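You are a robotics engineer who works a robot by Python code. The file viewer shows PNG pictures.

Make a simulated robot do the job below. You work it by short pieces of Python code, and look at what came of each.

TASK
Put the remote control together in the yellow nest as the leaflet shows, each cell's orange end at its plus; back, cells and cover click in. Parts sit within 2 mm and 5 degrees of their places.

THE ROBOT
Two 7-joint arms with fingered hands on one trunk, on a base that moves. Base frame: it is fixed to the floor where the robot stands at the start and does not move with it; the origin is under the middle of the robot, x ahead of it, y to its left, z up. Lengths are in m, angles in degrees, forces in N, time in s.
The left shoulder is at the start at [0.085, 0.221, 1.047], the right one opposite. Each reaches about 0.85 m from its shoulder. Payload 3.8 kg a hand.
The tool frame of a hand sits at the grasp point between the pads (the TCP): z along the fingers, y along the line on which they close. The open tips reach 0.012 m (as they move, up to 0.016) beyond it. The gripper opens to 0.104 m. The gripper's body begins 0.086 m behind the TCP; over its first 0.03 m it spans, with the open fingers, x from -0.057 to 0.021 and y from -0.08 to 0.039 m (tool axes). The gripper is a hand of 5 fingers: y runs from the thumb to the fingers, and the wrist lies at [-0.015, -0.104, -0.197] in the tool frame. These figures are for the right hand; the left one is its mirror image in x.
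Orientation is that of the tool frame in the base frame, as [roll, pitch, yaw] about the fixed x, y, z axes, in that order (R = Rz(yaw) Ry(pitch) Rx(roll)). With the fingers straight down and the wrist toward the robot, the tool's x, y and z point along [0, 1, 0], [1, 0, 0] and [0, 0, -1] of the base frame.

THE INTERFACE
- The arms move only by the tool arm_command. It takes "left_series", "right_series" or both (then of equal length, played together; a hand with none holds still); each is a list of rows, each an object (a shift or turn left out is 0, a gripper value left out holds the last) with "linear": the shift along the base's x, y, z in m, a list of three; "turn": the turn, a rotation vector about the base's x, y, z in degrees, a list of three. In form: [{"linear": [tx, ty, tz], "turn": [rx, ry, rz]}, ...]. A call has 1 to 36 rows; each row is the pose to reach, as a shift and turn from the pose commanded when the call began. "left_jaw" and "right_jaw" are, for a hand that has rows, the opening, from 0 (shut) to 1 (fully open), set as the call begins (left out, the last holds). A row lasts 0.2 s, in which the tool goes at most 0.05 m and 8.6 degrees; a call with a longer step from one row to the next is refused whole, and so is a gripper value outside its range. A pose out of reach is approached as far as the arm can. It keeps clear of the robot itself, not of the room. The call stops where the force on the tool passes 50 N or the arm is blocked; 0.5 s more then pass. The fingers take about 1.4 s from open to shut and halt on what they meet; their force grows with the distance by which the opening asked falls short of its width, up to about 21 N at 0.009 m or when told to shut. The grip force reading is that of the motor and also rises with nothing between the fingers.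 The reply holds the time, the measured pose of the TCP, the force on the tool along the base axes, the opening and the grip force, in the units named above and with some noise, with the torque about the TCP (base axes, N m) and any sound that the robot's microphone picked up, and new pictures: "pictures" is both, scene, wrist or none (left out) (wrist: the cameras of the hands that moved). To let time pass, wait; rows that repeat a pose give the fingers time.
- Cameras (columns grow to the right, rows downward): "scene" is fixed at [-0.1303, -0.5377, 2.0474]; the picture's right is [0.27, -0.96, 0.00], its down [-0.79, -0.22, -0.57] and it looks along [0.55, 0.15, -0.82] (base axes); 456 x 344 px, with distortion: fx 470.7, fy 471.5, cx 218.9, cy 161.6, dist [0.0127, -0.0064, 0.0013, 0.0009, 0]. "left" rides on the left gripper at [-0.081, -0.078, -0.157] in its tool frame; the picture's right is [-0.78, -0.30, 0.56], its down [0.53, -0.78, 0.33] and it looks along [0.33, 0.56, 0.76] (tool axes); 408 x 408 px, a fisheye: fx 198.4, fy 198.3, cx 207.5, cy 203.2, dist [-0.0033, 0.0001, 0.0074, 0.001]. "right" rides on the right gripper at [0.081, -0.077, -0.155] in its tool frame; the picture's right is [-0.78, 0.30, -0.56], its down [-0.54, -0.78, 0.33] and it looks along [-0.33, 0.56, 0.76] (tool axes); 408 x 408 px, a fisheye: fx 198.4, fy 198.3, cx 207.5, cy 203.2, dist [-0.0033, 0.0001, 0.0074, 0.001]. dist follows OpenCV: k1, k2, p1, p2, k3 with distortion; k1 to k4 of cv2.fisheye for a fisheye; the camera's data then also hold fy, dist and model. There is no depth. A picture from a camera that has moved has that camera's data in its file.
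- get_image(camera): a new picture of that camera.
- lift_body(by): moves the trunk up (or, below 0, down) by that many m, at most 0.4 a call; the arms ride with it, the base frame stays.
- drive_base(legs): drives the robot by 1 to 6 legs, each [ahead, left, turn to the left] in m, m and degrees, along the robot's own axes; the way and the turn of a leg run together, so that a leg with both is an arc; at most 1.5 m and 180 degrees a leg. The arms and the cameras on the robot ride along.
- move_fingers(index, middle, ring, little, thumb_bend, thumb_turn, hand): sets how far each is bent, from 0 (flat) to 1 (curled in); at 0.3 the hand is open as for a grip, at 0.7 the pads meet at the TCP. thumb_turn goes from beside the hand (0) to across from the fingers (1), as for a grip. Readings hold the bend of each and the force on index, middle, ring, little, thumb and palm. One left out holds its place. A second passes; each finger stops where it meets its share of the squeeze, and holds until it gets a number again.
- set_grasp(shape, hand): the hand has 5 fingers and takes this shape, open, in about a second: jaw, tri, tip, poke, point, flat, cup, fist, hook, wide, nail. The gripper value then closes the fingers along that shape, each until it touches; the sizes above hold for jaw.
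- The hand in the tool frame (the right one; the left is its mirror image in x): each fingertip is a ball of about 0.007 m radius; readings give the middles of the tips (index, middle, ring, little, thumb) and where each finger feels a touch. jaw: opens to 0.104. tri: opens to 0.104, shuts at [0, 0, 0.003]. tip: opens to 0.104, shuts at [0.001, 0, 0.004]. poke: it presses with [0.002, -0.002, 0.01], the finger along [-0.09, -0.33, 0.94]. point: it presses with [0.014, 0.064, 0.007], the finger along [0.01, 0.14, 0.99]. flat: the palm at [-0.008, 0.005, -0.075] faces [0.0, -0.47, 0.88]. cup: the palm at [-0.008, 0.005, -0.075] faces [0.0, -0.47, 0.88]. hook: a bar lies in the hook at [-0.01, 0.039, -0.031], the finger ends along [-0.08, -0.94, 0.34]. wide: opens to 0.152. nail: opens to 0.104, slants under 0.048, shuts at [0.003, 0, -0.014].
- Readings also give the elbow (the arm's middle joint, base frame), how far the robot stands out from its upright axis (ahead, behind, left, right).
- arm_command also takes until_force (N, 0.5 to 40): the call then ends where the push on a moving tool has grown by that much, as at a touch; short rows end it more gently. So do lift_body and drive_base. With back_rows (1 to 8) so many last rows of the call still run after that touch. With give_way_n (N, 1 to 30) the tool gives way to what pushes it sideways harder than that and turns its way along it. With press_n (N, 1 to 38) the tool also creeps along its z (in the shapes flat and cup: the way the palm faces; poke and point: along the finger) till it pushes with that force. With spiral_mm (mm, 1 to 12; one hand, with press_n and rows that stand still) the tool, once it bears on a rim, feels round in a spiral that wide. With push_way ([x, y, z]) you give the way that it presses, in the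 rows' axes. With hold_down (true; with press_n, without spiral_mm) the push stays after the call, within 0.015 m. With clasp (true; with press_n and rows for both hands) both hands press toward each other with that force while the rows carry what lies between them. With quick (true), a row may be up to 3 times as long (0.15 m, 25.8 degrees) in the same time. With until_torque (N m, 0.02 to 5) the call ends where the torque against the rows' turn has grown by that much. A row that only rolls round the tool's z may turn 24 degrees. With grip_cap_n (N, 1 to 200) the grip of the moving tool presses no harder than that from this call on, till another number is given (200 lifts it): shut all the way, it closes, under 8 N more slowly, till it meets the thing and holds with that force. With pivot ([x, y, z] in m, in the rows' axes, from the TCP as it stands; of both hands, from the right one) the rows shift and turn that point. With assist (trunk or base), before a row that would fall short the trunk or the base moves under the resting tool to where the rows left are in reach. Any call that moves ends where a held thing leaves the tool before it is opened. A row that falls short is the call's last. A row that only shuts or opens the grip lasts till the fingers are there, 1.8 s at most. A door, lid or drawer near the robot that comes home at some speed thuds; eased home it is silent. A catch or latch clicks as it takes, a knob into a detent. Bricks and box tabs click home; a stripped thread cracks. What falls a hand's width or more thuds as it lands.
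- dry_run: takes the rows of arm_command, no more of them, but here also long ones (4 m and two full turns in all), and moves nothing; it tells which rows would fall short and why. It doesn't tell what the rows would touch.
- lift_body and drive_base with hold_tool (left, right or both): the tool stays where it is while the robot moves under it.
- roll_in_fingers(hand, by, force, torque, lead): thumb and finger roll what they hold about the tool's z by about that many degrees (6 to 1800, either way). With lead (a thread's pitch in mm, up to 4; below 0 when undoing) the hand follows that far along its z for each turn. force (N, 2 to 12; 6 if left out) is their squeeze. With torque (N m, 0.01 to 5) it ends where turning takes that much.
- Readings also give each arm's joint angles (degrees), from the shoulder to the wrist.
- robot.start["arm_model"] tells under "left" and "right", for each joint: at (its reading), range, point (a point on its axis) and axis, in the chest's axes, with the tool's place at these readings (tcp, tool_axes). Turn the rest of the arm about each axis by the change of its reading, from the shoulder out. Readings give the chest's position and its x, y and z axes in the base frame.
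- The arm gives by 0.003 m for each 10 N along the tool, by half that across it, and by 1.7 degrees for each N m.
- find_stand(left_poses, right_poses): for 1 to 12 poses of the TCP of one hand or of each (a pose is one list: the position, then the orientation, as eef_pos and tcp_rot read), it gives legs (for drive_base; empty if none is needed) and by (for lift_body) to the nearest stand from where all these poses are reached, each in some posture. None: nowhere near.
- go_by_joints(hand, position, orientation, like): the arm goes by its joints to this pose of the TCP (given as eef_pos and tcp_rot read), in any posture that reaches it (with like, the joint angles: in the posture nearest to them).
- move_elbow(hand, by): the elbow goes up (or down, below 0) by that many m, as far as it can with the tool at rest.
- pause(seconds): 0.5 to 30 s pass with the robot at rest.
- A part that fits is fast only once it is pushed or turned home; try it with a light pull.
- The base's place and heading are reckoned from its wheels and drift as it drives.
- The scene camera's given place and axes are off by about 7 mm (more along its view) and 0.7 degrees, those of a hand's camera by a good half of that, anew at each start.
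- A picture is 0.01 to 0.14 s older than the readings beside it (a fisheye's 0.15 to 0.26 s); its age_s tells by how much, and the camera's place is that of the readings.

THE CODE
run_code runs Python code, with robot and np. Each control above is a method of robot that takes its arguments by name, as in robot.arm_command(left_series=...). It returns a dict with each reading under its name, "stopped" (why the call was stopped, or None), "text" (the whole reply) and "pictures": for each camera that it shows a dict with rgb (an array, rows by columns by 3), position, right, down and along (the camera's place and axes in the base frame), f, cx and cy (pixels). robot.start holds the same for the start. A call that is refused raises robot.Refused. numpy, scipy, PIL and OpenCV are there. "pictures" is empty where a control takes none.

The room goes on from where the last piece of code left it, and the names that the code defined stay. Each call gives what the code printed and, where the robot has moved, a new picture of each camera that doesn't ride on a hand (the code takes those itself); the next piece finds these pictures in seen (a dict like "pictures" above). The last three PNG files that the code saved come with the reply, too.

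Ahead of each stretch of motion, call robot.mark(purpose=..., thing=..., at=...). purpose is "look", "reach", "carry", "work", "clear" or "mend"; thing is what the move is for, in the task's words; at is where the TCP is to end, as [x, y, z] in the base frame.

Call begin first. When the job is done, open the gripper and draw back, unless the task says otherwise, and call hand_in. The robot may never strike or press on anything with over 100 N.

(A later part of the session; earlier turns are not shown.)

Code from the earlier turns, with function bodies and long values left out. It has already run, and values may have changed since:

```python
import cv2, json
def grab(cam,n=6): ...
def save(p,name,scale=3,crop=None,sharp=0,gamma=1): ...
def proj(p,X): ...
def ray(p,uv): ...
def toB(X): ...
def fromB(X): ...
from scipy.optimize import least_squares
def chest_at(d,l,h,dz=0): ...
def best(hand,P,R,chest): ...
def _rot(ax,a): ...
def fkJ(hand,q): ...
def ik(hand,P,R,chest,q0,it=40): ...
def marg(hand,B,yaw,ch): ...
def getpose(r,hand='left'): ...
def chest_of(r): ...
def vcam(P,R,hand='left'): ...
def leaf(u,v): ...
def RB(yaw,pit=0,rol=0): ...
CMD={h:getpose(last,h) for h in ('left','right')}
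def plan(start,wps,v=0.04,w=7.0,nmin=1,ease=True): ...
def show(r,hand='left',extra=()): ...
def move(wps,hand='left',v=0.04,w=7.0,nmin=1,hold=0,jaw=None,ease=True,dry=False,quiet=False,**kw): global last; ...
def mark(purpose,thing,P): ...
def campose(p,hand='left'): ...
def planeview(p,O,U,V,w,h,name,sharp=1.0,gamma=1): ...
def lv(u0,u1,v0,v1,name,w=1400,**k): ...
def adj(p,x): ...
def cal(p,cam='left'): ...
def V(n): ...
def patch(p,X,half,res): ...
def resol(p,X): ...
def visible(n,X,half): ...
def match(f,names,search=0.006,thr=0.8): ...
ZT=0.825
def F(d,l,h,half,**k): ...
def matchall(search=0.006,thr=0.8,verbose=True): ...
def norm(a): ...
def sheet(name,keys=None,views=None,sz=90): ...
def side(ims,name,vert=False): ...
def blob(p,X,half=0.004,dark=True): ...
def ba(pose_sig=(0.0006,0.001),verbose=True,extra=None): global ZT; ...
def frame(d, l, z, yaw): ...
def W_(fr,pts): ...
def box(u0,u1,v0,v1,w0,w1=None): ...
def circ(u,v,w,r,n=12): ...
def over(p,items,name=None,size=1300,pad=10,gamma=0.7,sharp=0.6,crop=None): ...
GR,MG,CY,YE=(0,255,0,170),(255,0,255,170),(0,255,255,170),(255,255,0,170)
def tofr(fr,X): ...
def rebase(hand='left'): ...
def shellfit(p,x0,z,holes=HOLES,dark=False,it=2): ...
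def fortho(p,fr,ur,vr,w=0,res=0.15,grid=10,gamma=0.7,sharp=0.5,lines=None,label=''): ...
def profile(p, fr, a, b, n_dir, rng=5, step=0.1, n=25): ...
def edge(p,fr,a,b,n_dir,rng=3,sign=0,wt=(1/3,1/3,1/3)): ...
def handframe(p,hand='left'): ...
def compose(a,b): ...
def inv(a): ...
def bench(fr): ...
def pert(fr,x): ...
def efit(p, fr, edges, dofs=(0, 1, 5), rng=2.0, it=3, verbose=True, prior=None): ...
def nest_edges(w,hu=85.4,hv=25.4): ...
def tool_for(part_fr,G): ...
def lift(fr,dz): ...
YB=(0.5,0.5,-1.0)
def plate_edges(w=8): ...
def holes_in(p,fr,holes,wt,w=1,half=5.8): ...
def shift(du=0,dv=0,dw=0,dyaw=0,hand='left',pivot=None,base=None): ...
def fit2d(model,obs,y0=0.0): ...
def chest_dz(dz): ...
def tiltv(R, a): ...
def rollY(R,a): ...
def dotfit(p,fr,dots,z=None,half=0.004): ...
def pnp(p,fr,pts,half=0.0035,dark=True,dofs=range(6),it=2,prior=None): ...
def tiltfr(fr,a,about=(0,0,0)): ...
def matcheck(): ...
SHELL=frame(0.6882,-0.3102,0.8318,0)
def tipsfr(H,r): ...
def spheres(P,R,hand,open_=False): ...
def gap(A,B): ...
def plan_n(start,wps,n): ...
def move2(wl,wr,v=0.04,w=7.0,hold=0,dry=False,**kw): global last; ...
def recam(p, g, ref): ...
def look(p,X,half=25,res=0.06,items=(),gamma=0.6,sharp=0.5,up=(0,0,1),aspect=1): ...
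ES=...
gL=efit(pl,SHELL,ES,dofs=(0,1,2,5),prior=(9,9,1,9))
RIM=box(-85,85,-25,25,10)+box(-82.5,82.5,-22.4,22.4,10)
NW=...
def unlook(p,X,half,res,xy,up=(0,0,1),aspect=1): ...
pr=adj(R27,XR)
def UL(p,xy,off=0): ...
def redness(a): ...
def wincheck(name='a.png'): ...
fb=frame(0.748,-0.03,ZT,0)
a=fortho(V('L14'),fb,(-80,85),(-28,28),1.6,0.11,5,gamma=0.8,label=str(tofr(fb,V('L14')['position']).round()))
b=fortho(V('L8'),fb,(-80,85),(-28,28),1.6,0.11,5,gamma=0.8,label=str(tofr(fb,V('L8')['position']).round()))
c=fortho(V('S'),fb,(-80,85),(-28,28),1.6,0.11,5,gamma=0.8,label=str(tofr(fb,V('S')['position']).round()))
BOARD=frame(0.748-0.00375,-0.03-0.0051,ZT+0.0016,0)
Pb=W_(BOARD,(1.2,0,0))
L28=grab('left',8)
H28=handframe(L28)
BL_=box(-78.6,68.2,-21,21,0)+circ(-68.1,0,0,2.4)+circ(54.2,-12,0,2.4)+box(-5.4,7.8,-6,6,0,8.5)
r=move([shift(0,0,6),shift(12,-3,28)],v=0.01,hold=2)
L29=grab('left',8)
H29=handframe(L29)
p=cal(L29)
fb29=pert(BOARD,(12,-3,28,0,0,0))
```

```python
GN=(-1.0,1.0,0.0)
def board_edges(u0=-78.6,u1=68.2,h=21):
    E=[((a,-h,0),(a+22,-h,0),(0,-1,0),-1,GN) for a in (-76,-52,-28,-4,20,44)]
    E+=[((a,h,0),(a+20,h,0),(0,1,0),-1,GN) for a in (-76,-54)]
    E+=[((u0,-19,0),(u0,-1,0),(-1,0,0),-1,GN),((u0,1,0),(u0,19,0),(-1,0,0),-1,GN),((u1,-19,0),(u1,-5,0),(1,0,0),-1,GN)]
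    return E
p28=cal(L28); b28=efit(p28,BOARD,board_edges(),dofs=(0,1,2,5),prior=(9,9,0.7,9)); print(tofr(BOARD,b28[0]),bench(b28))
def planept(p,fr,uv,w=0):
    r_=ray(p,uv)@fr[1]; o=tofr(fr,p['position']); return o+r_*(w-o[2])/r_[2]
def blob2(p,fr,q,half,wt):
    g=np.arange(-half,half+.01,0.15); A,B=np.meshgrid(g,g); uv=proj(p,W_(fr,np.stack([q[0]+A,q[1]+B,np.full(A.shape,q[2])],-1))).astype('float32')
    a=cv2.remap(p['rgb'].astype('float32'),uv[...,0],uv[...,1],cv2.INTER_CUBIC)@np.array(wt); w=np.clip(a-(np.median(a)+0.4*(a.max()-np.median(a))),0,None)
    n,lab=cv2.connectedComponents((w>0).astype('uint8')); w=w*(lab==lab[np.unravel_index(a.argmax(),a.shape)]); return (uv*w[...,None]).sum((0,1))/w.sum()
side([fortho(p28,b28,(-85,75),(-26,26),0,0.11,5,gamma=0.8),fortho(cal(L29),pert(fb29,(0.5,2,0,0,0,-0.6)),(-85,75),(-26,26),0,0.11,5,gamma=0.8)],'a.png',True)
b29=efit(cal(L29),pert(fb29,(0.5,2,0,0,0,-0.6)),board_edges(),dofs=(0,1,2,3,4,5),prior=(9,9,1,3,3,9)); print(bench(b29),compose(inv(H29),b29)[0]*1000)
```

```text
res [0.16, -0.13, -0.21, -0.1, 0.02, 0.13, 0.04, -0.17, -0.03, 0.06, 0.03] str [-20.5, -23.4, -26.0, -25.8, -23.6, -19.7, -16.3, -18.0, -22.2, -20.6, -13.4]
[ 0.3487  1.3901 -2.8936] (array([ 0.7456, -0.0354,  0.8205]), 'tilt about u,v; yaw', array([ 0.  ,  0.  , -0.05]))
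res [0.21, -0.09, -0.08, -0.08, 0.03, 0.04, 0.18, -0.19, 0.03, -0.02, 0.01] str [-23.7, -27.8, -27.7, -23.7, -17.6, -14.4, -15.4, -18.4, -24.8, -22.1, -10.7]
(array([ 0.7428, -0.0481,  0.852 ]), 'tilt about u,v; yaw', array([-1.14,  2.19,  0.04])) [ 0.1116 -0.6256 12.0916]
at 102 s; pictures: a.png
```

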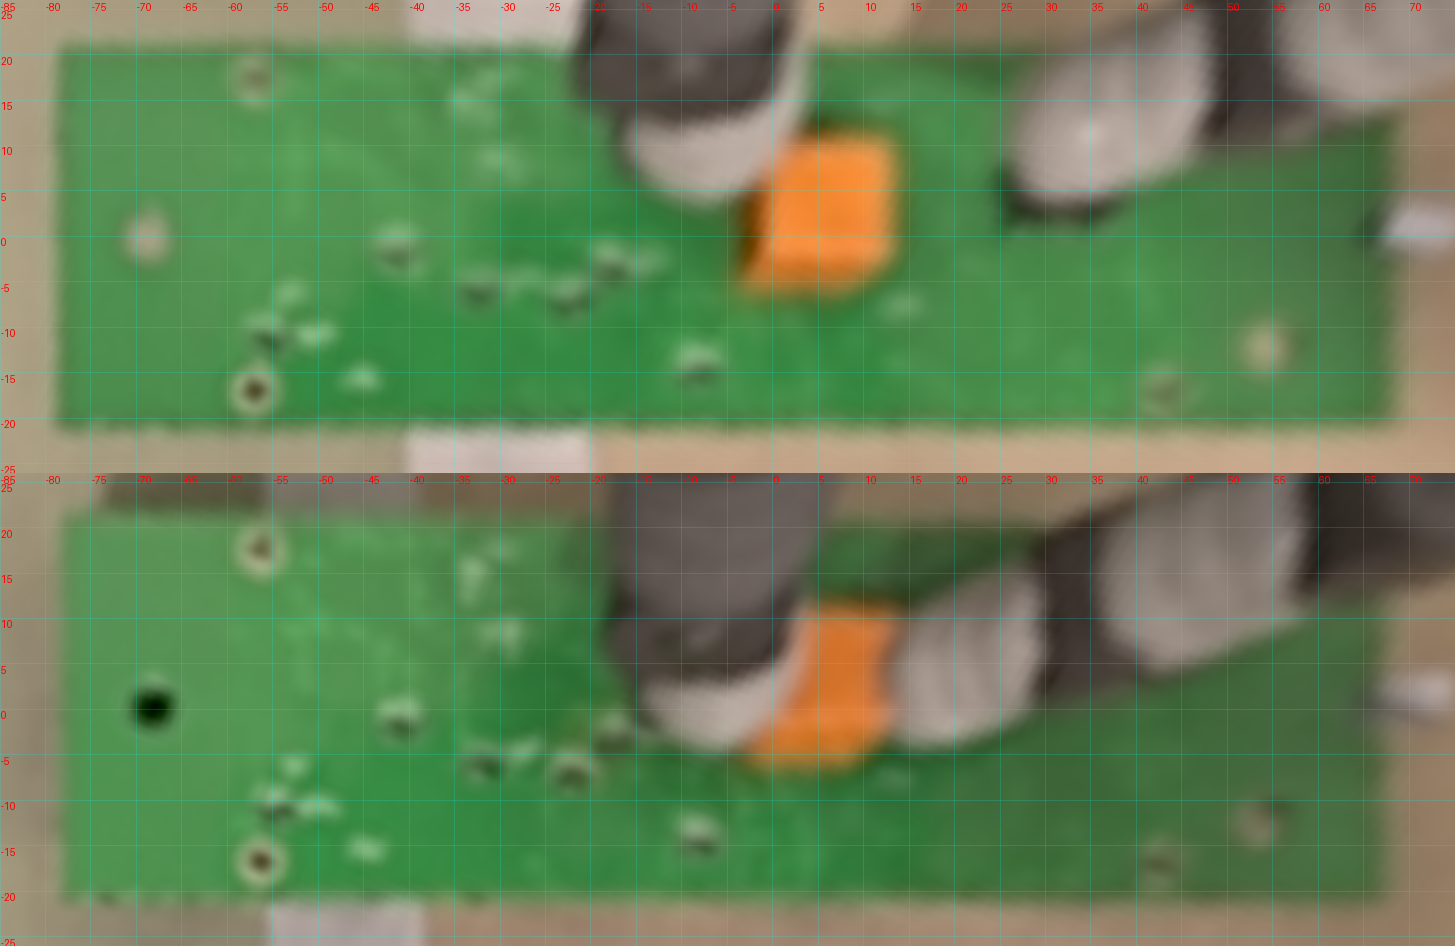

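```python
b29=efit(cal(L29),pert(fb29,(0.5,2,0,0,0,-0.6)),board_edges(-78.3,67.8,20.9),dofs=(0,1,2,3,4,5),prior=(9,9,0.5,1,1,9)); GB=compose(inv(H29),b29); print(bench(b29),GB[0]*1000)
rebase(); tg=tool_for(lift(SHELL,0.0195),GB); print(toB(tg[0]),toB(tg[1][:,2]))
r=move([(fromB((0.72,-0.15,0.882)),RB(-90)),(tg[0]+fromB((0.003,0.03,0.015)),tg[1]),tg],v=0.03,hold=3)
def boardcheck(hw=18):
    L=grab('left',8); Rr=grab('right',8); p=cal(L); H=handframe(L)
    b=efit(p,compose(H,GB),board_edges(-78.3,67.8,20.9),dofs=(0,1,2,3,4,5),prior=(9,9,0.5,1,1,9)); print('in hand',compose(inv(H),b)[0]*1000,bench(b))
    ESb=[E for i,E in enumerate(ES) if i not in (3,4)]
    g=efit(p,gL,ESb,dofs=(0,1,2,5),prior=(9,9,1,9)); print('shell',tofr(SHELL,g[0]),bench(g))
    f=compose(compose(SHELL,inv(g)),b); print('board',tofr(SHELL,f[0]),'holes',tofr(SHELL,W_(f,(-68.2,0,0))),tofr(SHELL,W_(f,(54,-12,0))))
    pl_=recam(p,g,SHELL); pr_=dict(pr); pr_['rgb']=Rr['rgb']
    it=[(f,BL_,CY),(SHELL,RIM+NW+circ(-68,0,10,1.5)+circ(54.15,-12,10,1.5),MG)]
    over(pl_,it,'a.png',size=1300); look(pr_,W_(SHELL,(55,-5,12)),35,0.08,it,aspect=1.3).save('b.png')
    return pl_,pr_,f
pl3,pr3,f=boardcheck()
```

```text
res [0.19, -0.1, -0.09, -0.08, 0.03, 0.04, 0.2, -0.2, -0.03, 0.05, 0.02] str [-23.4, -27.8, -27.7, -23.8, -17.9, -14.5, -15.6, -18.6, -24.5, -21.9, -11.0]
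(array([ 0.7431, -0.0478,  0.8517]), 'tilt about u,v; yaw', array([ 0.4 ,  0.91, -0.45])) [ 0.3316 -0.8992 12.3145]
[ 0.6879 -0.3109  0.8636] [-0.0015 -0.0145 -0.9998]
t 105.2 left B [ 0.6879 -0.3112  0.8626] rol/pit/yaw [ -0.3   0.6 -89.7] F [0.5, -0.2, 0.0] w 0.009 gf 6.2 ff [5.3, 0.0, 0.0, 0.0, 5.3, 0.1] q [120.1, 25.7, -90.9, 101.3, 99.1, -54.2, 1.8] elb [0.6795 0.1238 1.04  ] stopped: None
   >> left_touch: [[-0.0014, 0.007, 0.0046], -, -, -, [0.0, -0.0069, 0.0042]]
   >> left joints allow a turn about the tool's z of: [110.0, -180.0]
res [0.41, -0.19, -0.18, -0.18, 0.03, 0.23, -0.01, -0.0, -0.13, 0.15, 0.01] str [-13.4, -16.9, -15.4, -13.7, -11.2, -9.2, -17.7, -14.8, -13.6, -11.7, -13.2]
in hand [-0.0926 -1.4565 11.3187] (array([ 0.6873, -0.3093,  0.8511]), 'tilt about u,v; yaw', array([ 0.06, -1.65, -0.65]))
res [-0.42, 0.25, 0.16, 0.37, 0.54, -0.98, 0.07, -0.13, -0.32] str [19.4, 18.1, 14.3, 4.0, 5.6, 17.4, -8.3, -16.8, -12.0]
shell [-0.3054 -0.7184  0.8416] (array([ 0.6875, -0.3099,  0.8326]), 'tilt about u,v; yaw', array([0.  , 0.  , 0.01]))
board [-0.6239 -0.1363 18.4548] holes [-68.784    0.6585  16.4916] [ 53.2065 -12.7641  19.9975]
at 105 s; pictures: scene, a.png, b.png
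```

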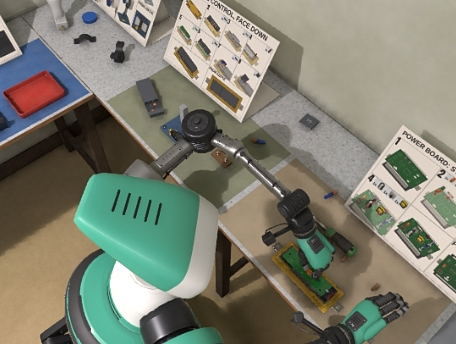

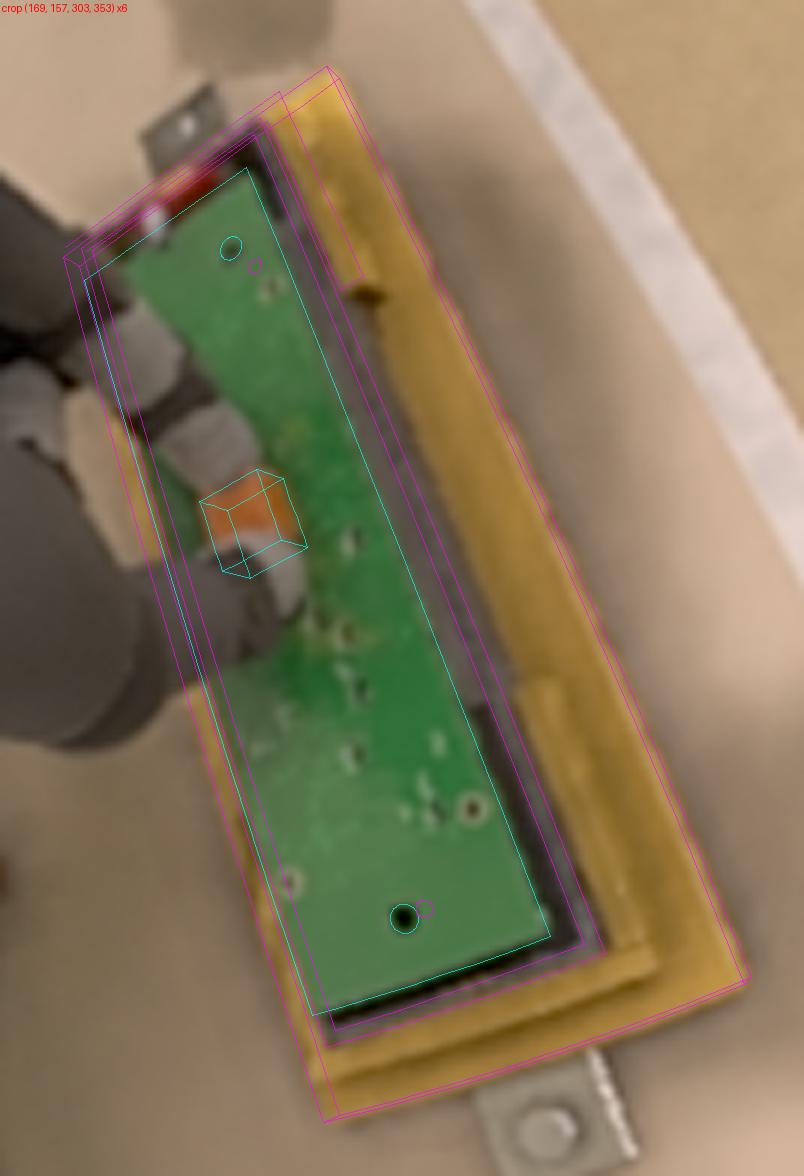

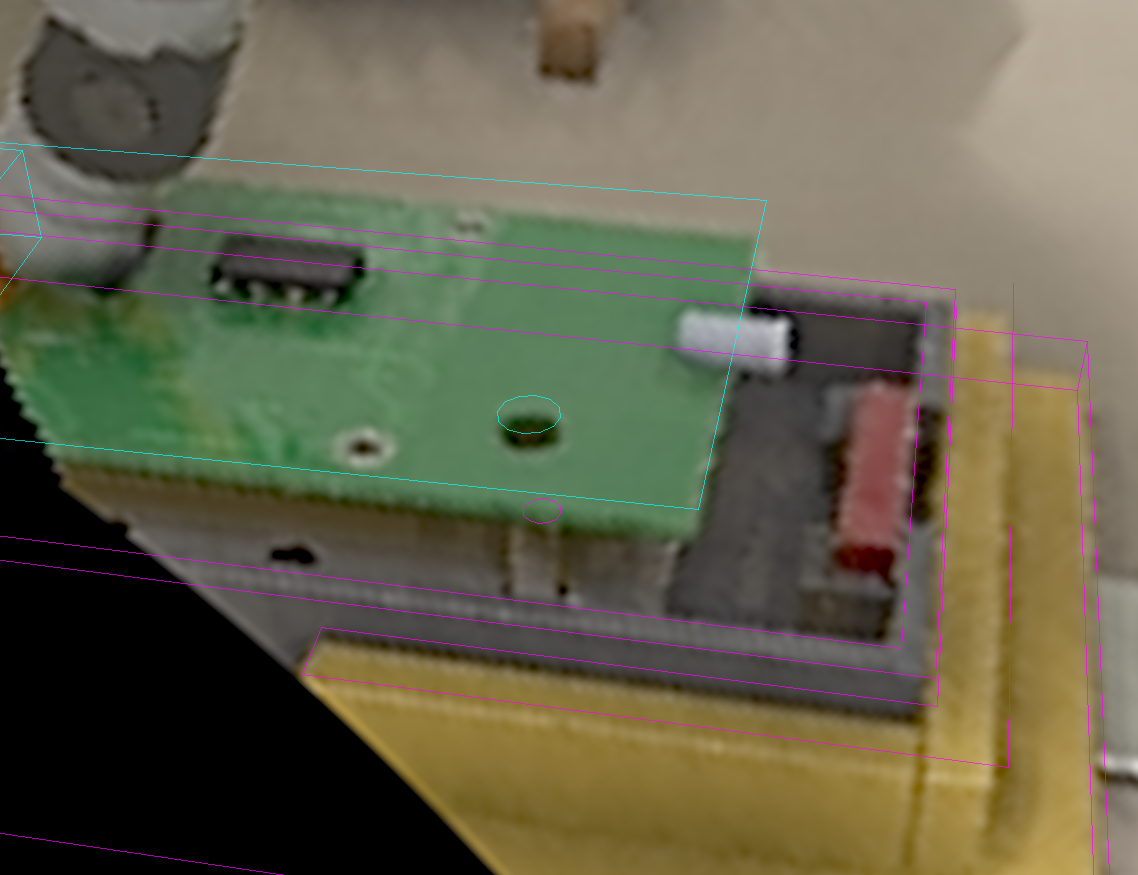

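```python
def reg_right(Rr,verbose=True):
    # re-register the right camera on the nest's yellow edges (small shifts only)
    p=dict(pr); p['rgb']=Rr['rgb']
    E=[((50,-25.4,7.7),(80,-25.4,7.7),(0,-1,0),1,YB),((85.4,-22,7.7),(85.4,-10,7.7),(1,0,0),1,YB),((99.2,-36,-4),(99.2,-20,-4),(1,0,0),-1,YB),((70,-39.3,-10),(95,-39.3,-10),(0,-1,0),-1,YB)]
    ref=[edge(pr,SHELL,*e[:3],2.5,*e[3:])[0] for e in E]; now=[edge(p,SHELL,*e[:3],2.5,*e[3:])[0] for e in E]; d=np.array(now)-ref
    du=(d[1]+d[2])/2; dv=-(d[0]+d[3])/2
    if verbose: print('right cam shift',d.round(2))
    return recam(p,pert(SHELL,(du,dv,0,0,0,0)),SHELL)
def jointfit(f,obs,prior=(9,9,9,9,9,9)):
    def fun(x):
        g=pert(f,x); return np.r_[np.concatenate([(proj(p,W_(g,q))-uv)/0.2 for p,q,uv in obs]),x/np.array(prior)]
    s=least_squares(fun,np.zeros(6),loss='soft_l1'); print('res px',(s.fun[:-6]*0.2).reshape(-1,2).round(1).tolist(),'sd',np.sqrt(np.diag(np.linalg.inv(s.jac.T@s.jac))).round(2))
    return pert(f,s.x)
RD=(1,-0.6,0); DK=(-1/3,-1/3,-1/3)
PADS=[(-57.0,-17,0),(-57.0,17,0),(42.5,-17.1,0),(42.5,17.1,0)]
def boardjoint(pl_,pr_,f,holes=True):
    for it in range(2):
        obs=[(pl_,q,blob2(pl_,f,q,3.8,RD)) for q in PADS[:3]]+[(pr_,q,blob2(pr_,f,q,4.2 if it else 6,RD)) for q in PADS[2:]]
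        if holes: obs+=[(pl_,(-68.3,0,-0.5),blob2(pl_,f,(-68.3,0,0),4,DK))]
        f=jointfit(f,obs)
    print(bench(f),'board',tofr(SHELL,f[0]).round(2),'holes',tofr(SHELL,W_(f,(-68.3,0,0))).round(2),tofr(SHELL,W_(f,(53.8,-12,0))).round(2))
    return f
pr3=reg_right(pr3)
f=boardjoint(pl3,pr3,pert(f,(0.5,0,-0.5,-1,1,0)))
look(pr3,W_(SHELL,(55,-5,12)),35,0.08,[(f,BL_,CY),(SHELL,RIM+NW+circ(54.15,-12,10,1.5),MG)],aspect=1.3).save('b.png')
```

```text
right cam shift [ 1.1 -0.6 -0.7  0.6]
res px [[-0.0, 0.1], [0.8, -0.9], [-0.5, -0.0], [-0.1, 0.1], [-0.2, -2.5], [-0.7, 0.0]] sd [0.15 0.35 0.77 0.75 0.9  0.37]
res px [[-0.0, 0.0], [0.6, -2.3], [-0.6, -0.1], [-0.0, 0.1], [-0.2, -5.4], [-1.4, 0.1]] sd [0.17 0.29 0.82 1.03 0.97 0.3 ]
(array([ 0.6883, -0.3101,  0.8537]), 'tilt about u,v; yaw', array([11.39,  0.1 ,  0.55])) board [-0.1   0.14 21.89] holes [-68.39  -0.51  22.02] [ 53.8  -11.11  19.42]
at 105 s; pictures: b.png
```

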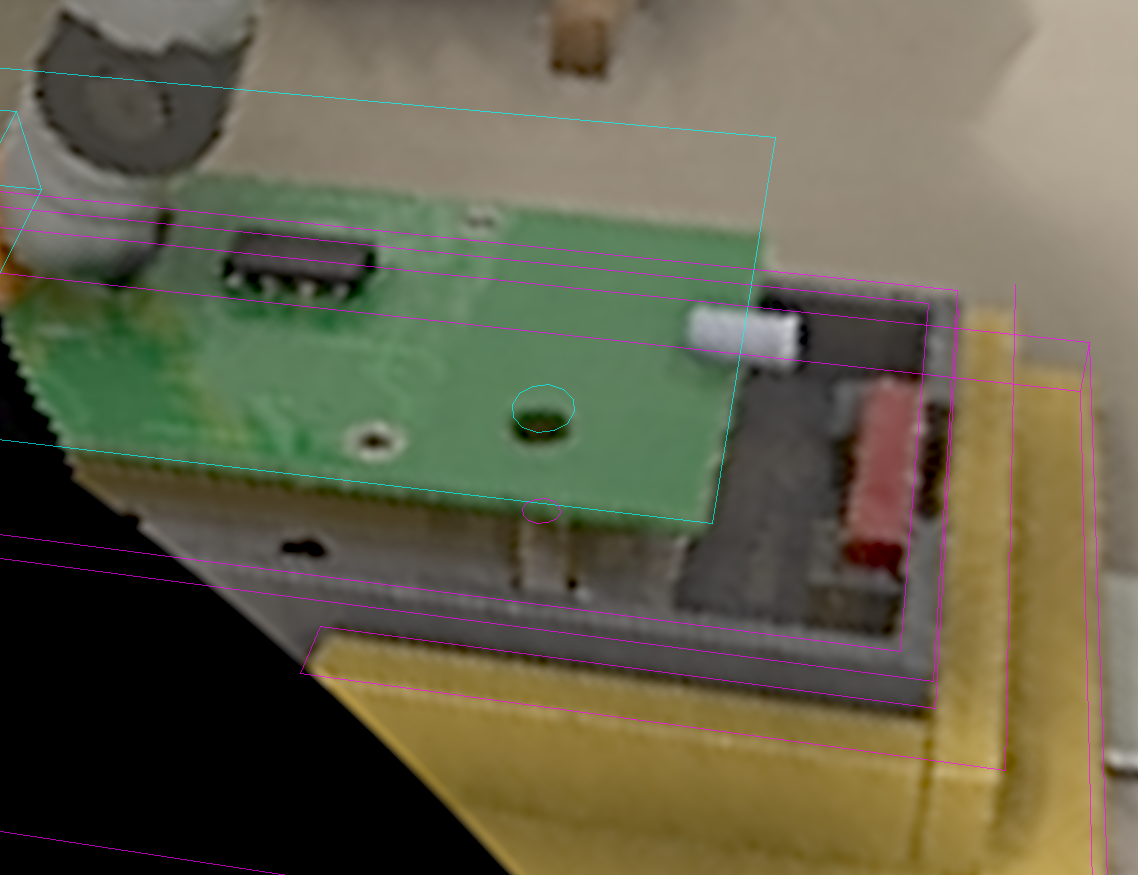

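```python
Xb=W_(SHELL,(55,-5,12))
UR=lambda xy:unlook(pr3,Xb,35,0.08,xy,aspect=1.3)
f0=pert(lift(SHELL,0.0185),(-0.5,0,0,0,-0.5,-0.5))
obsR=[(pr3,(42.5,-17.1,0),UR((375,441))),(pr3,(42.5,17.1,0),UR((481,220))),(pr3,(53.8,-12,0),UR((541,424))),(pr3,(67.8,20.9,0),UR((761,234)))]
def leftobs(pl_,f): return [(pl_,q,blob2(pl_,f,q,2.6,(0.6,-1,0))) for q in PADS[:3]]+[(pl_,(-68.3,0,-0.5),blob2(pl_,f,(-68.3,0,0),4,DK))]
f=f0
for it in range(2): f=jointfit(f,obsR+leftobs(pl3,f),prior=(9,9,2,3,3,9))
def rep(f): print(bench(f),'board',tofr(SHELL,f[0]).round(2),'holes',tofr(SHELL,W_(f,(-68.3,0,0))).round(2),tofr(SHELL,W_(f,(53.8,-12,0))).round(2))
rep(f)
fortho(pl3,f,(-90,90),(-32,32),0,0.12,5,gamma=0.8,lines=BL_[:28]+sum([circ(*q,2) for q in PADS],[])).save('a.png')
look(pr3,Xb,35,0.08,[(f,BL_,CY),(SHELL,RIM+NW+circ(54.15,-12,10,1.5),MG)],aspect=1.3).save('b.png')
```

```text
res px [[-0.1, 0.4], [-0.5, -0.4], [-0.1, -0.2], [0.4, 0.1], [-0.2, -0.0], [0.7, 0.3], [-0.6, -0.1], [-0.2, -0.2]] sd [0.15 0.27 0.48 0.63 0.57 0.3 ]
res px [[-0.1, 0.4], [-0.6, -0.4], [-0.1, -0.2], [0.4, 0.1], [-0.2, -0.0], [0.6, 0.4], [-0.6, -0.1], [-0.1, -0.2]] sd [0.15 0.28 0.45 0.6  0.54 0.3 ]
(array([ 0.6885, -0.3101,  0.85  ]), 'tilt about u,v; yaw', array([-2.84,  0.93,  0.58])) board [-0.07  0.35 18.2 ] holes [-68.36  -0.34  19.31] [ 53.85 -11.1   17.91]
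at 105 s; pictures: a.png, b.png
```

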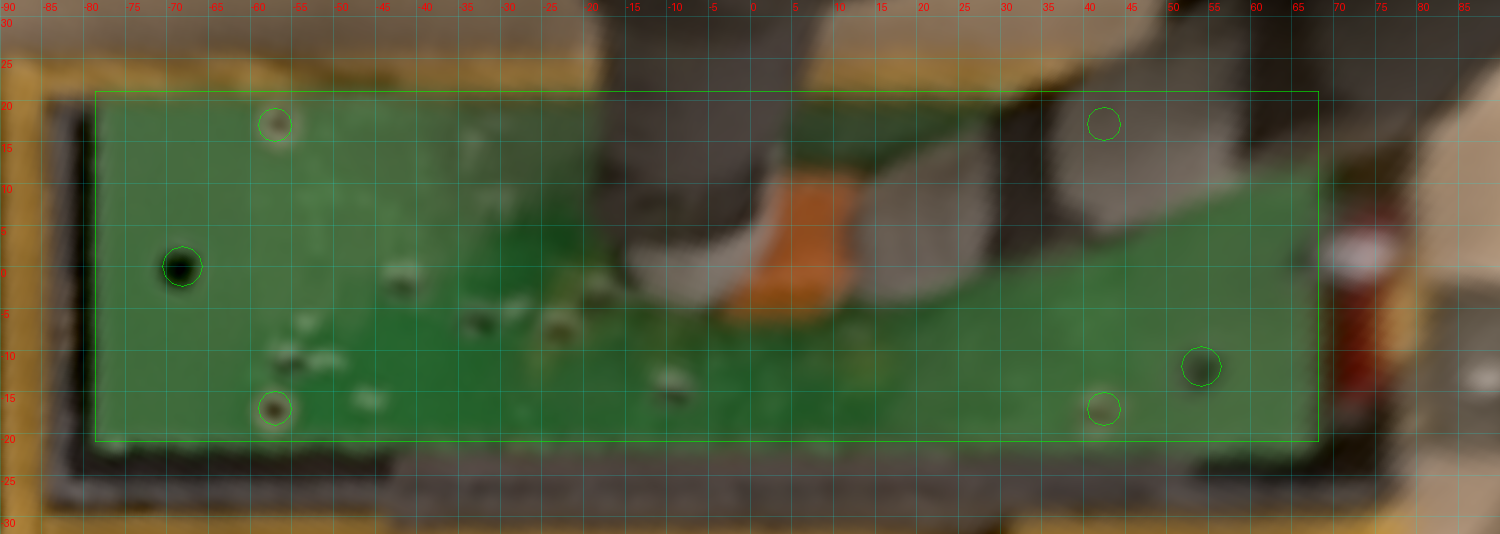

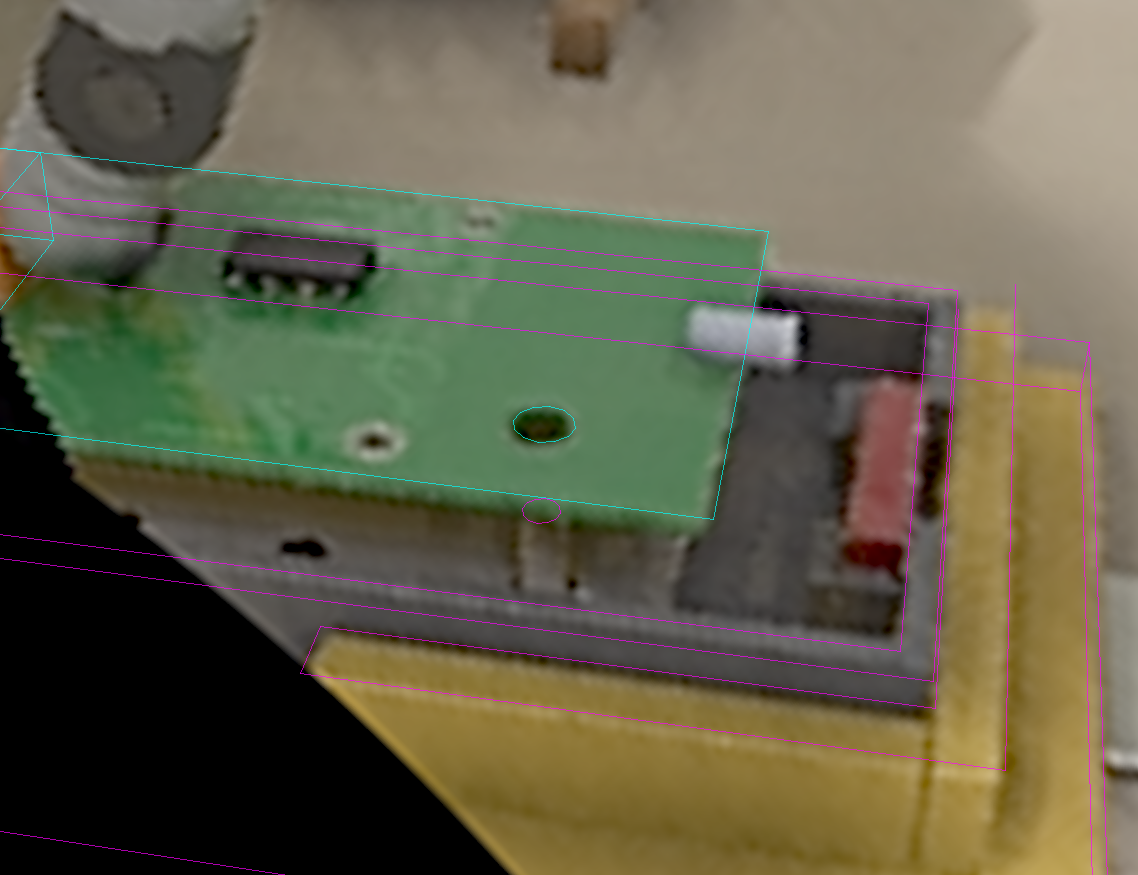

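```python
pvb=CMD['left'][0]
r=move([shift(0.7,-0.1,-4,-0.5),shift(0.7,-0.1,-16,-0.5)],v=0.0015,ease=False,until_force=2.5)
L30=grab('left',8); R30=grab('right',8); p=cal(L30); H30=handframe(L30)
g=efit(p,gL,[E for i,E in enumerate(ES)],dofs=(0,1,2,5),prior=(9,9,1,9)); pl4=recam(p,g,SHELL); pr4=reg_right(R30)
print('tcp in shell',tofr(g,H30[0]))
f4_=pert(SHELL,(0,0,6,0,0,0))
fortho(pl4,f4_,(-90,90),(-32,32),0,0.12,5,gamma=0.8,lines=BL_[:28]+sum([circ(*q,2) for q in PADS],[])).save('a.png')
look(pr4,Xb,35,0.08,[(f4_,BL_,CY)],aspect=1.3).save('b.png')
```

```text
t 108.0 left B [ 0.6886 -0.3101  0.8488] rol/pit/yaw [ -0.4   0.5 -89.9] F [0.2, 0.2, 1.7] w 0.009 gf 6.7 ff [5.8, 0.0, 0.0, 0.1, 6.5, 0.1] q [118.7, 25.7, -91.4, 101.4, 98.0, -53.3, 1.3] elb [0.679  0.1212 1.037 ] stopped: stopped in row 11 (left hand): the force on the tool changed by as much as was asked; the commanded pose now lies on the row's line, as far along as the tool got
   >> left_touch: [[-0.0008, 0.0068, 0.004], -, -, -, [-0.0006, -0.0069, 0.0041]]
   >> left joints allow a turn about the tool's z of: [120.0, -180.0]
   >> stopped in row 11 (left hand): the force on the tool changed by as much as was asked; the commanded pose now lies on the row's line, as far along as the tool got
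res [-0.69, 0.66, 0.25, 0.37, 0.07, 0.27, 0.19, -0.96, -0.03, 0.06, -0.34] str [21.2, 20.3, 16.1, 14.5, 6.2, 3.9, 9.9, 21.2, -7.0, -18.1, -13.3]
right cam shift [ 1.  -0.7 -0.7  0.5]
tcp in shell [ 1.7633  0.0687 16.4657]
at 108 s; pictures: scene, a.png, b.png
```

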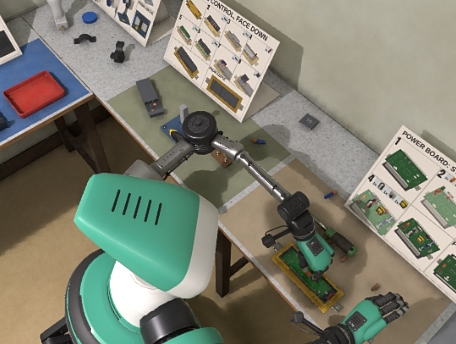

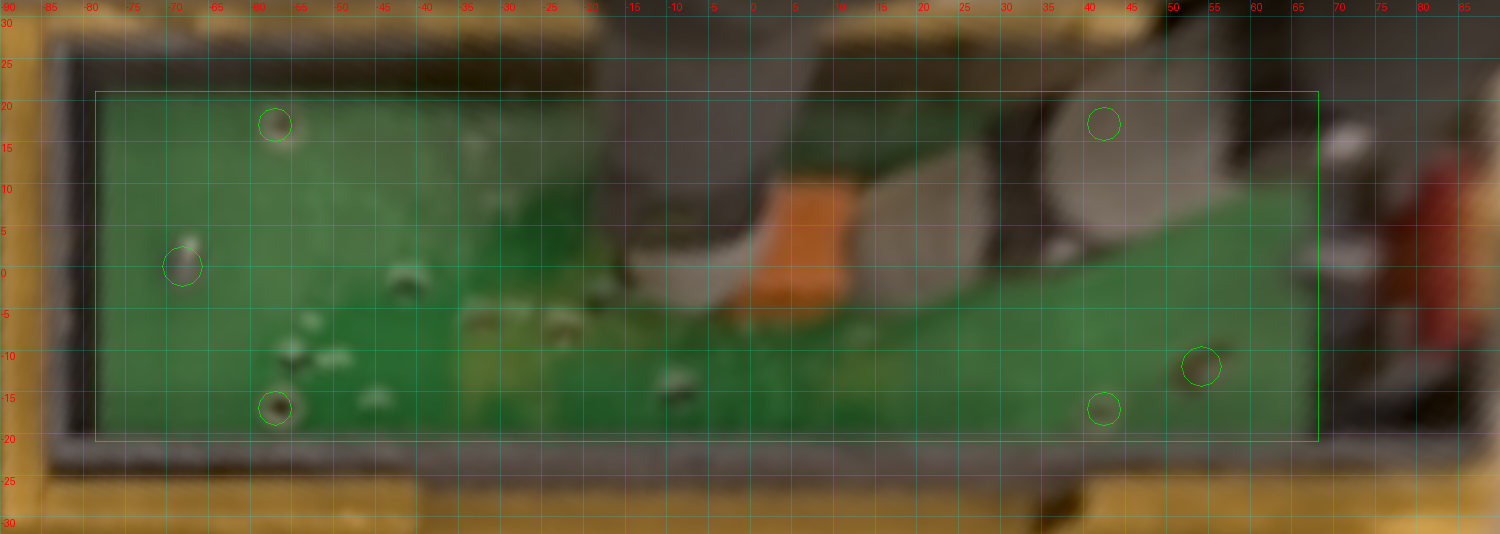

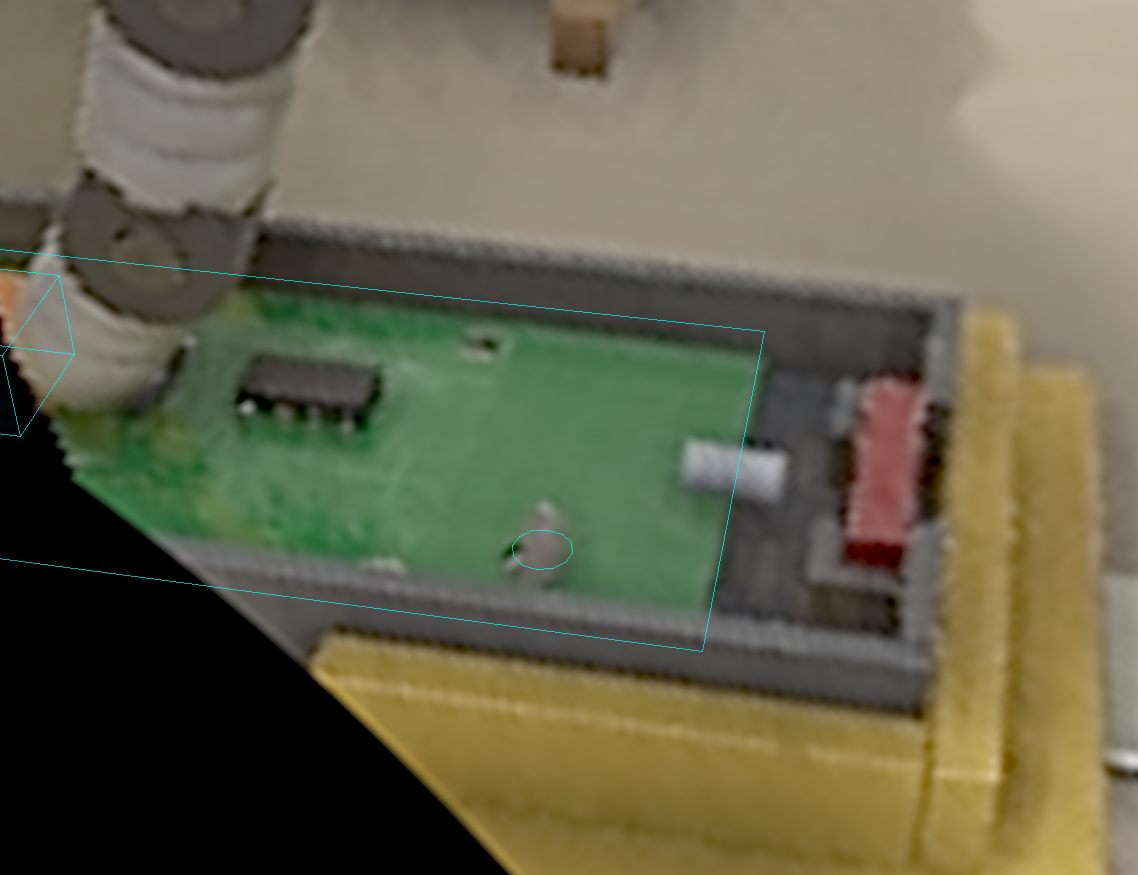

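```python
mark('clear','circuit board',CMD['left'][0]+[0,0,0.035])
r=move([shift(0,0,0.4)],jaw=0.21,hold=1)
r=move([shift(0,0,12),shift(-6,0,35)],v=0.02,ease=False)
L31=grab('left',6); p=cal(L31); g=efit(p,gL,ES,dofs=(0,1,2,5),prior=(9,9,1,9)); p=recam(p,g,SHELL)
a=fortho(p,pert(SHELL,(0,0,5,0,0,0)),(-90,90),(-32,32),0,0.12,5,gamma=0.8,lines=BL_[:28]); a.save('c.png')
fk=frame(0.733,0.492,ZT,163)
S4=grab('scene',8)
side([fortho(V('L2'),fk,(-100,100),(-40,40),14,0.14,10,gamma=0.6,label=str(tofr(fk,V('L2')['position']).round())),fortho(cal(S4,'scene'),fk,(-100,100),(-40,40),14,0.14,10,gamma=0.6,label=str(tofr(fk,V('S')['position']).round()))],'a.png',True)
```

```text
t 110.0 left B [ 0.6882 -0.3098  0.8488] rol/pit/yaw [ -0.4   0.5 -90. ] F [-0.1, -1.2, 1.0] w 0.0223 gf 0.1 ff [0.0, 0.1, 0.0, 0.0, 0.3, 0.0] q [118.7, 25.8, -91.4, 101.6, 97.9, -53.3, 1.4] elb [0.6829 0.1247 1.0385] stopped: None
   >> left_touch: [-, -, -, -, [-0.0041, -0.0235, 0.0116]]
   >> left joints allow a turn about the tool's z of: [120.0, -180.0]
t 111.0 left B [ 0.6867 -0.3056  0.8847] rol/pit/yaw [ -0.3   0.6 -89.9] F [0.1, 0.8, -0.6] w 0.0207 gf 0.1 ff [0.1, 0.0, 0.0, 0.0, 0.1, 0.0] q [120.9, 26.6, -88.1, 101.5, 100.9, -57.1, 1.0] elb [0.6784 0.127  1.0458] stopped: None
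   >> left joints allow a turn about the tool's z of: [110.0, -180.0]
res [-0.27, 0.38, 0.11, 0.83, 0.71, -0.31, -0.07, -0.32, 0.19, 0.28, 0.02] str [19.5, 16.7, 15.6, 12.1, 7.6, 6.4, 7.0, 19.6, -6.3, -15.4, -11.1]
at 111 s; pictures: scene, c.png, a.png
```

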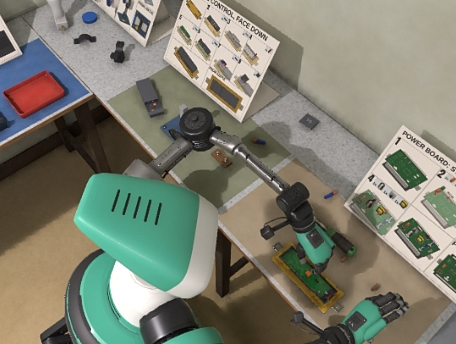

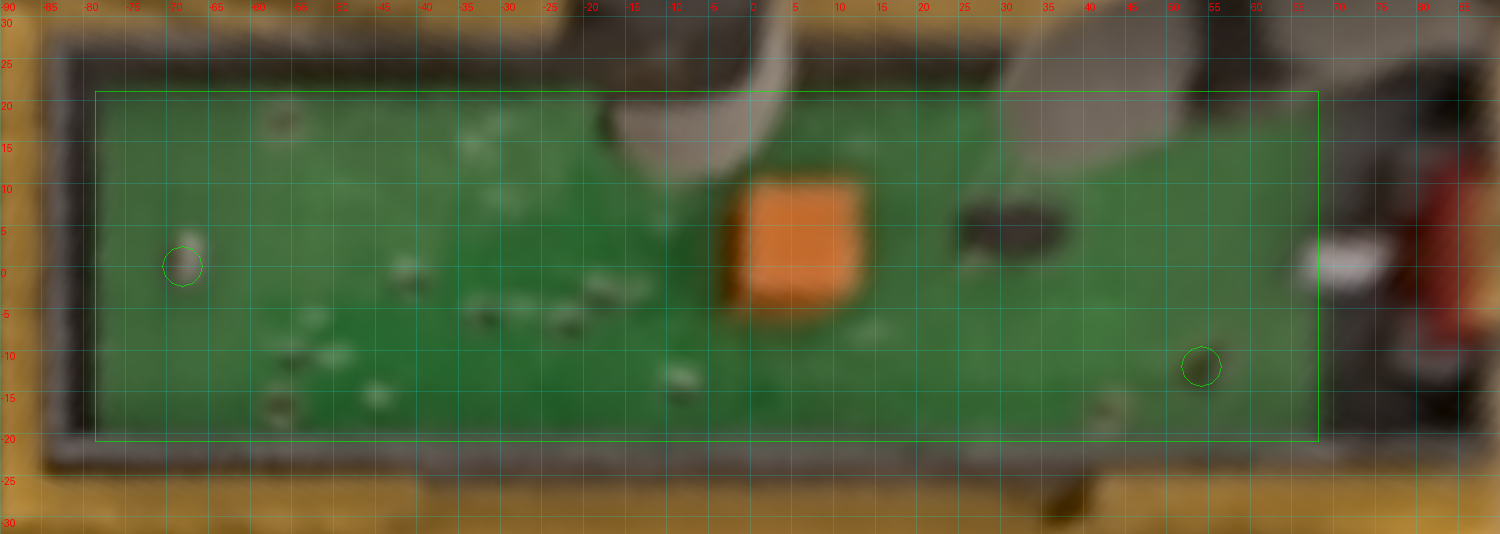

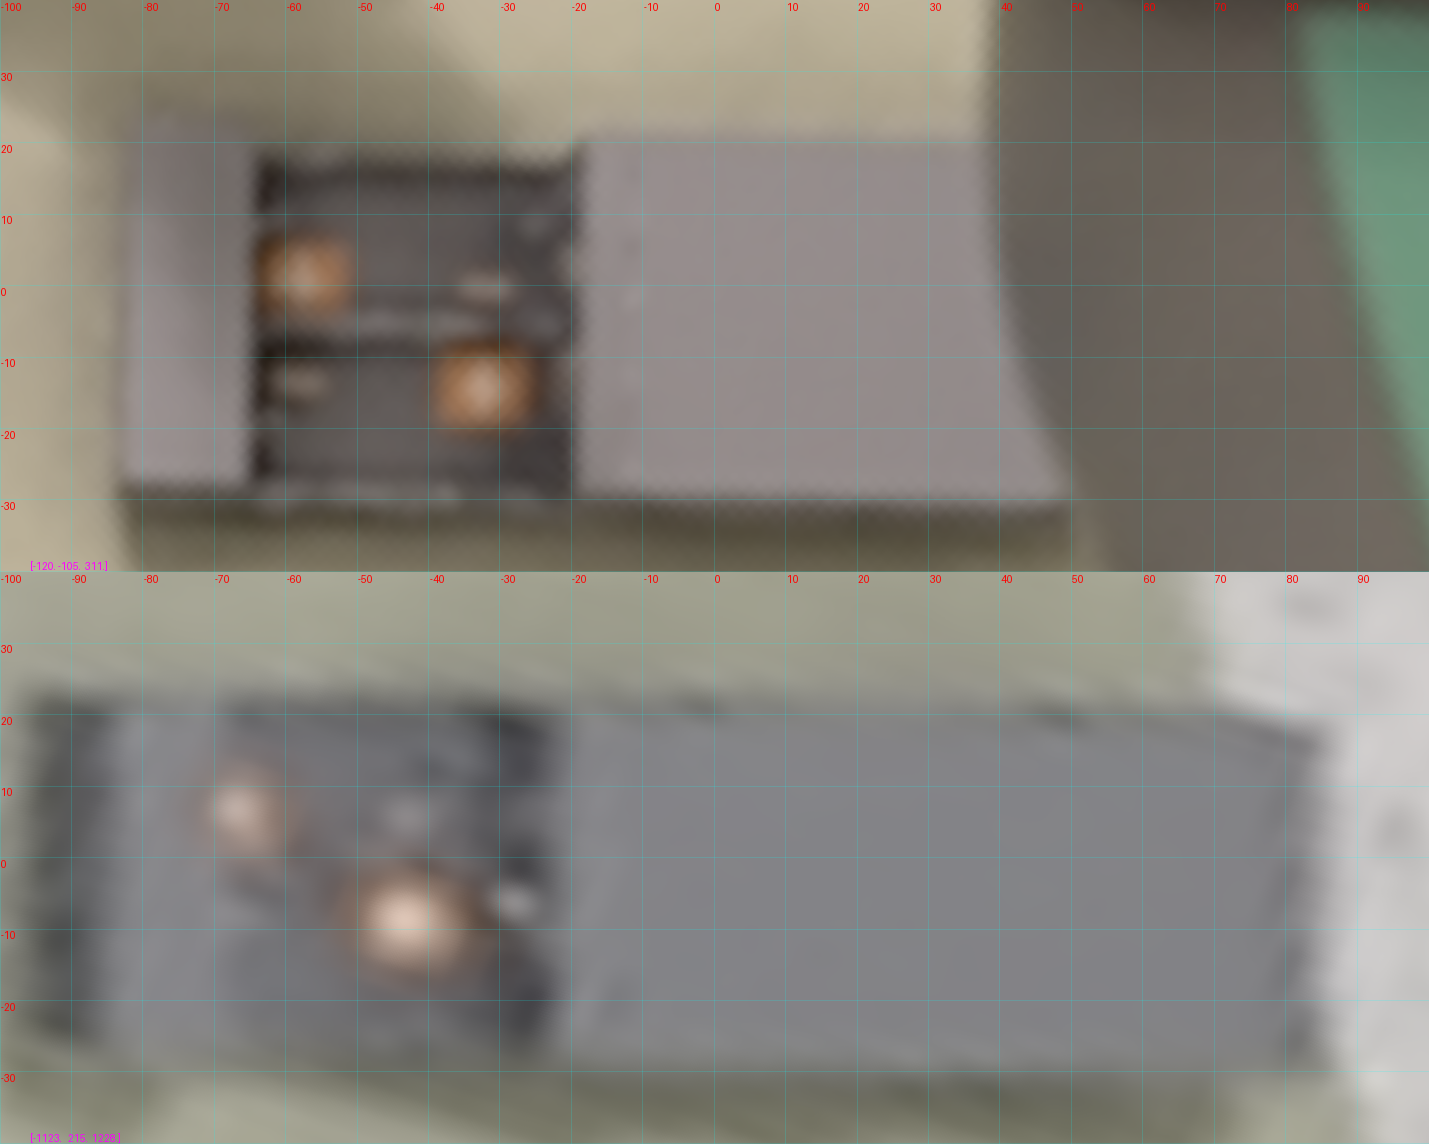

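```python
fk=pert(fk,(1,-4,0,0,0,-1.2)); Pk=W_(fk,(4,0,0)); yk=bench(fk)[2][2]-180; print(toB(Pk),yk)
rebase(); mark('reach','back',np.r_[Pk[:2],0.836])
wk=[(fromB((0.69,-0.1,0.94)),RB(-70)),(fromB((0.69,0.2,1.0)),RB(-42)),(fromB((0.715,0.41,0.985)),RB(-24)),(np.r_[Pk[:2],0.92],RB(yk)),(np.r_[Pk[:2],0.885],RB(yk))]
move(wk,v=0.045,dry=True)
r=move(wk,v=0.045)
r=robot.set_grasp(shape='jaw',hand='left'); last=r
L32=grab('left',8); H32=handframe(L32); p=cal(L32); save(L32,'a.png',3,sharp=0.5,gamma=0.8)
side([fortho(p,fk,(-100,100),(-40,45),w,0.14,5,gamma=0.6,label=str(tofr(fk,p['position']).round())) for w in (0,14)],'b.png',True)
```

```text
[0.7384 0.4956 0.8218] -18.19999999999999
23 every row is in reach
left fingertips at the last pose, as now bent (base frame): [[0.9, -0.033, 0.88], [0.895, -0.011, 0.931], [0.905, 0.002, 0.939], [0.914, 0.01, 0.945], [0.878, -0.003, 0.881]]
t 116.2 left B [0.7382 0.495  0.8835] rol/pit/yaw [ -0.4   0.1 -18.3] F [-0.3, -0.4, 0.6] w 0.0207 gf 0.1 ff [0.0, 0.1, 0.0, 0.0, 0.0, 0.0] q [135.1, 114.7, -85.5, 78.2, 97.8, -86.2, -38.8] elb [0.3776 0.3911 0.9508] stopped: None
   >> left joints allow a turn about the tool's z of: [50.0, -120.0]
at 117 s; pictures: scene, a.png, b.png
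```

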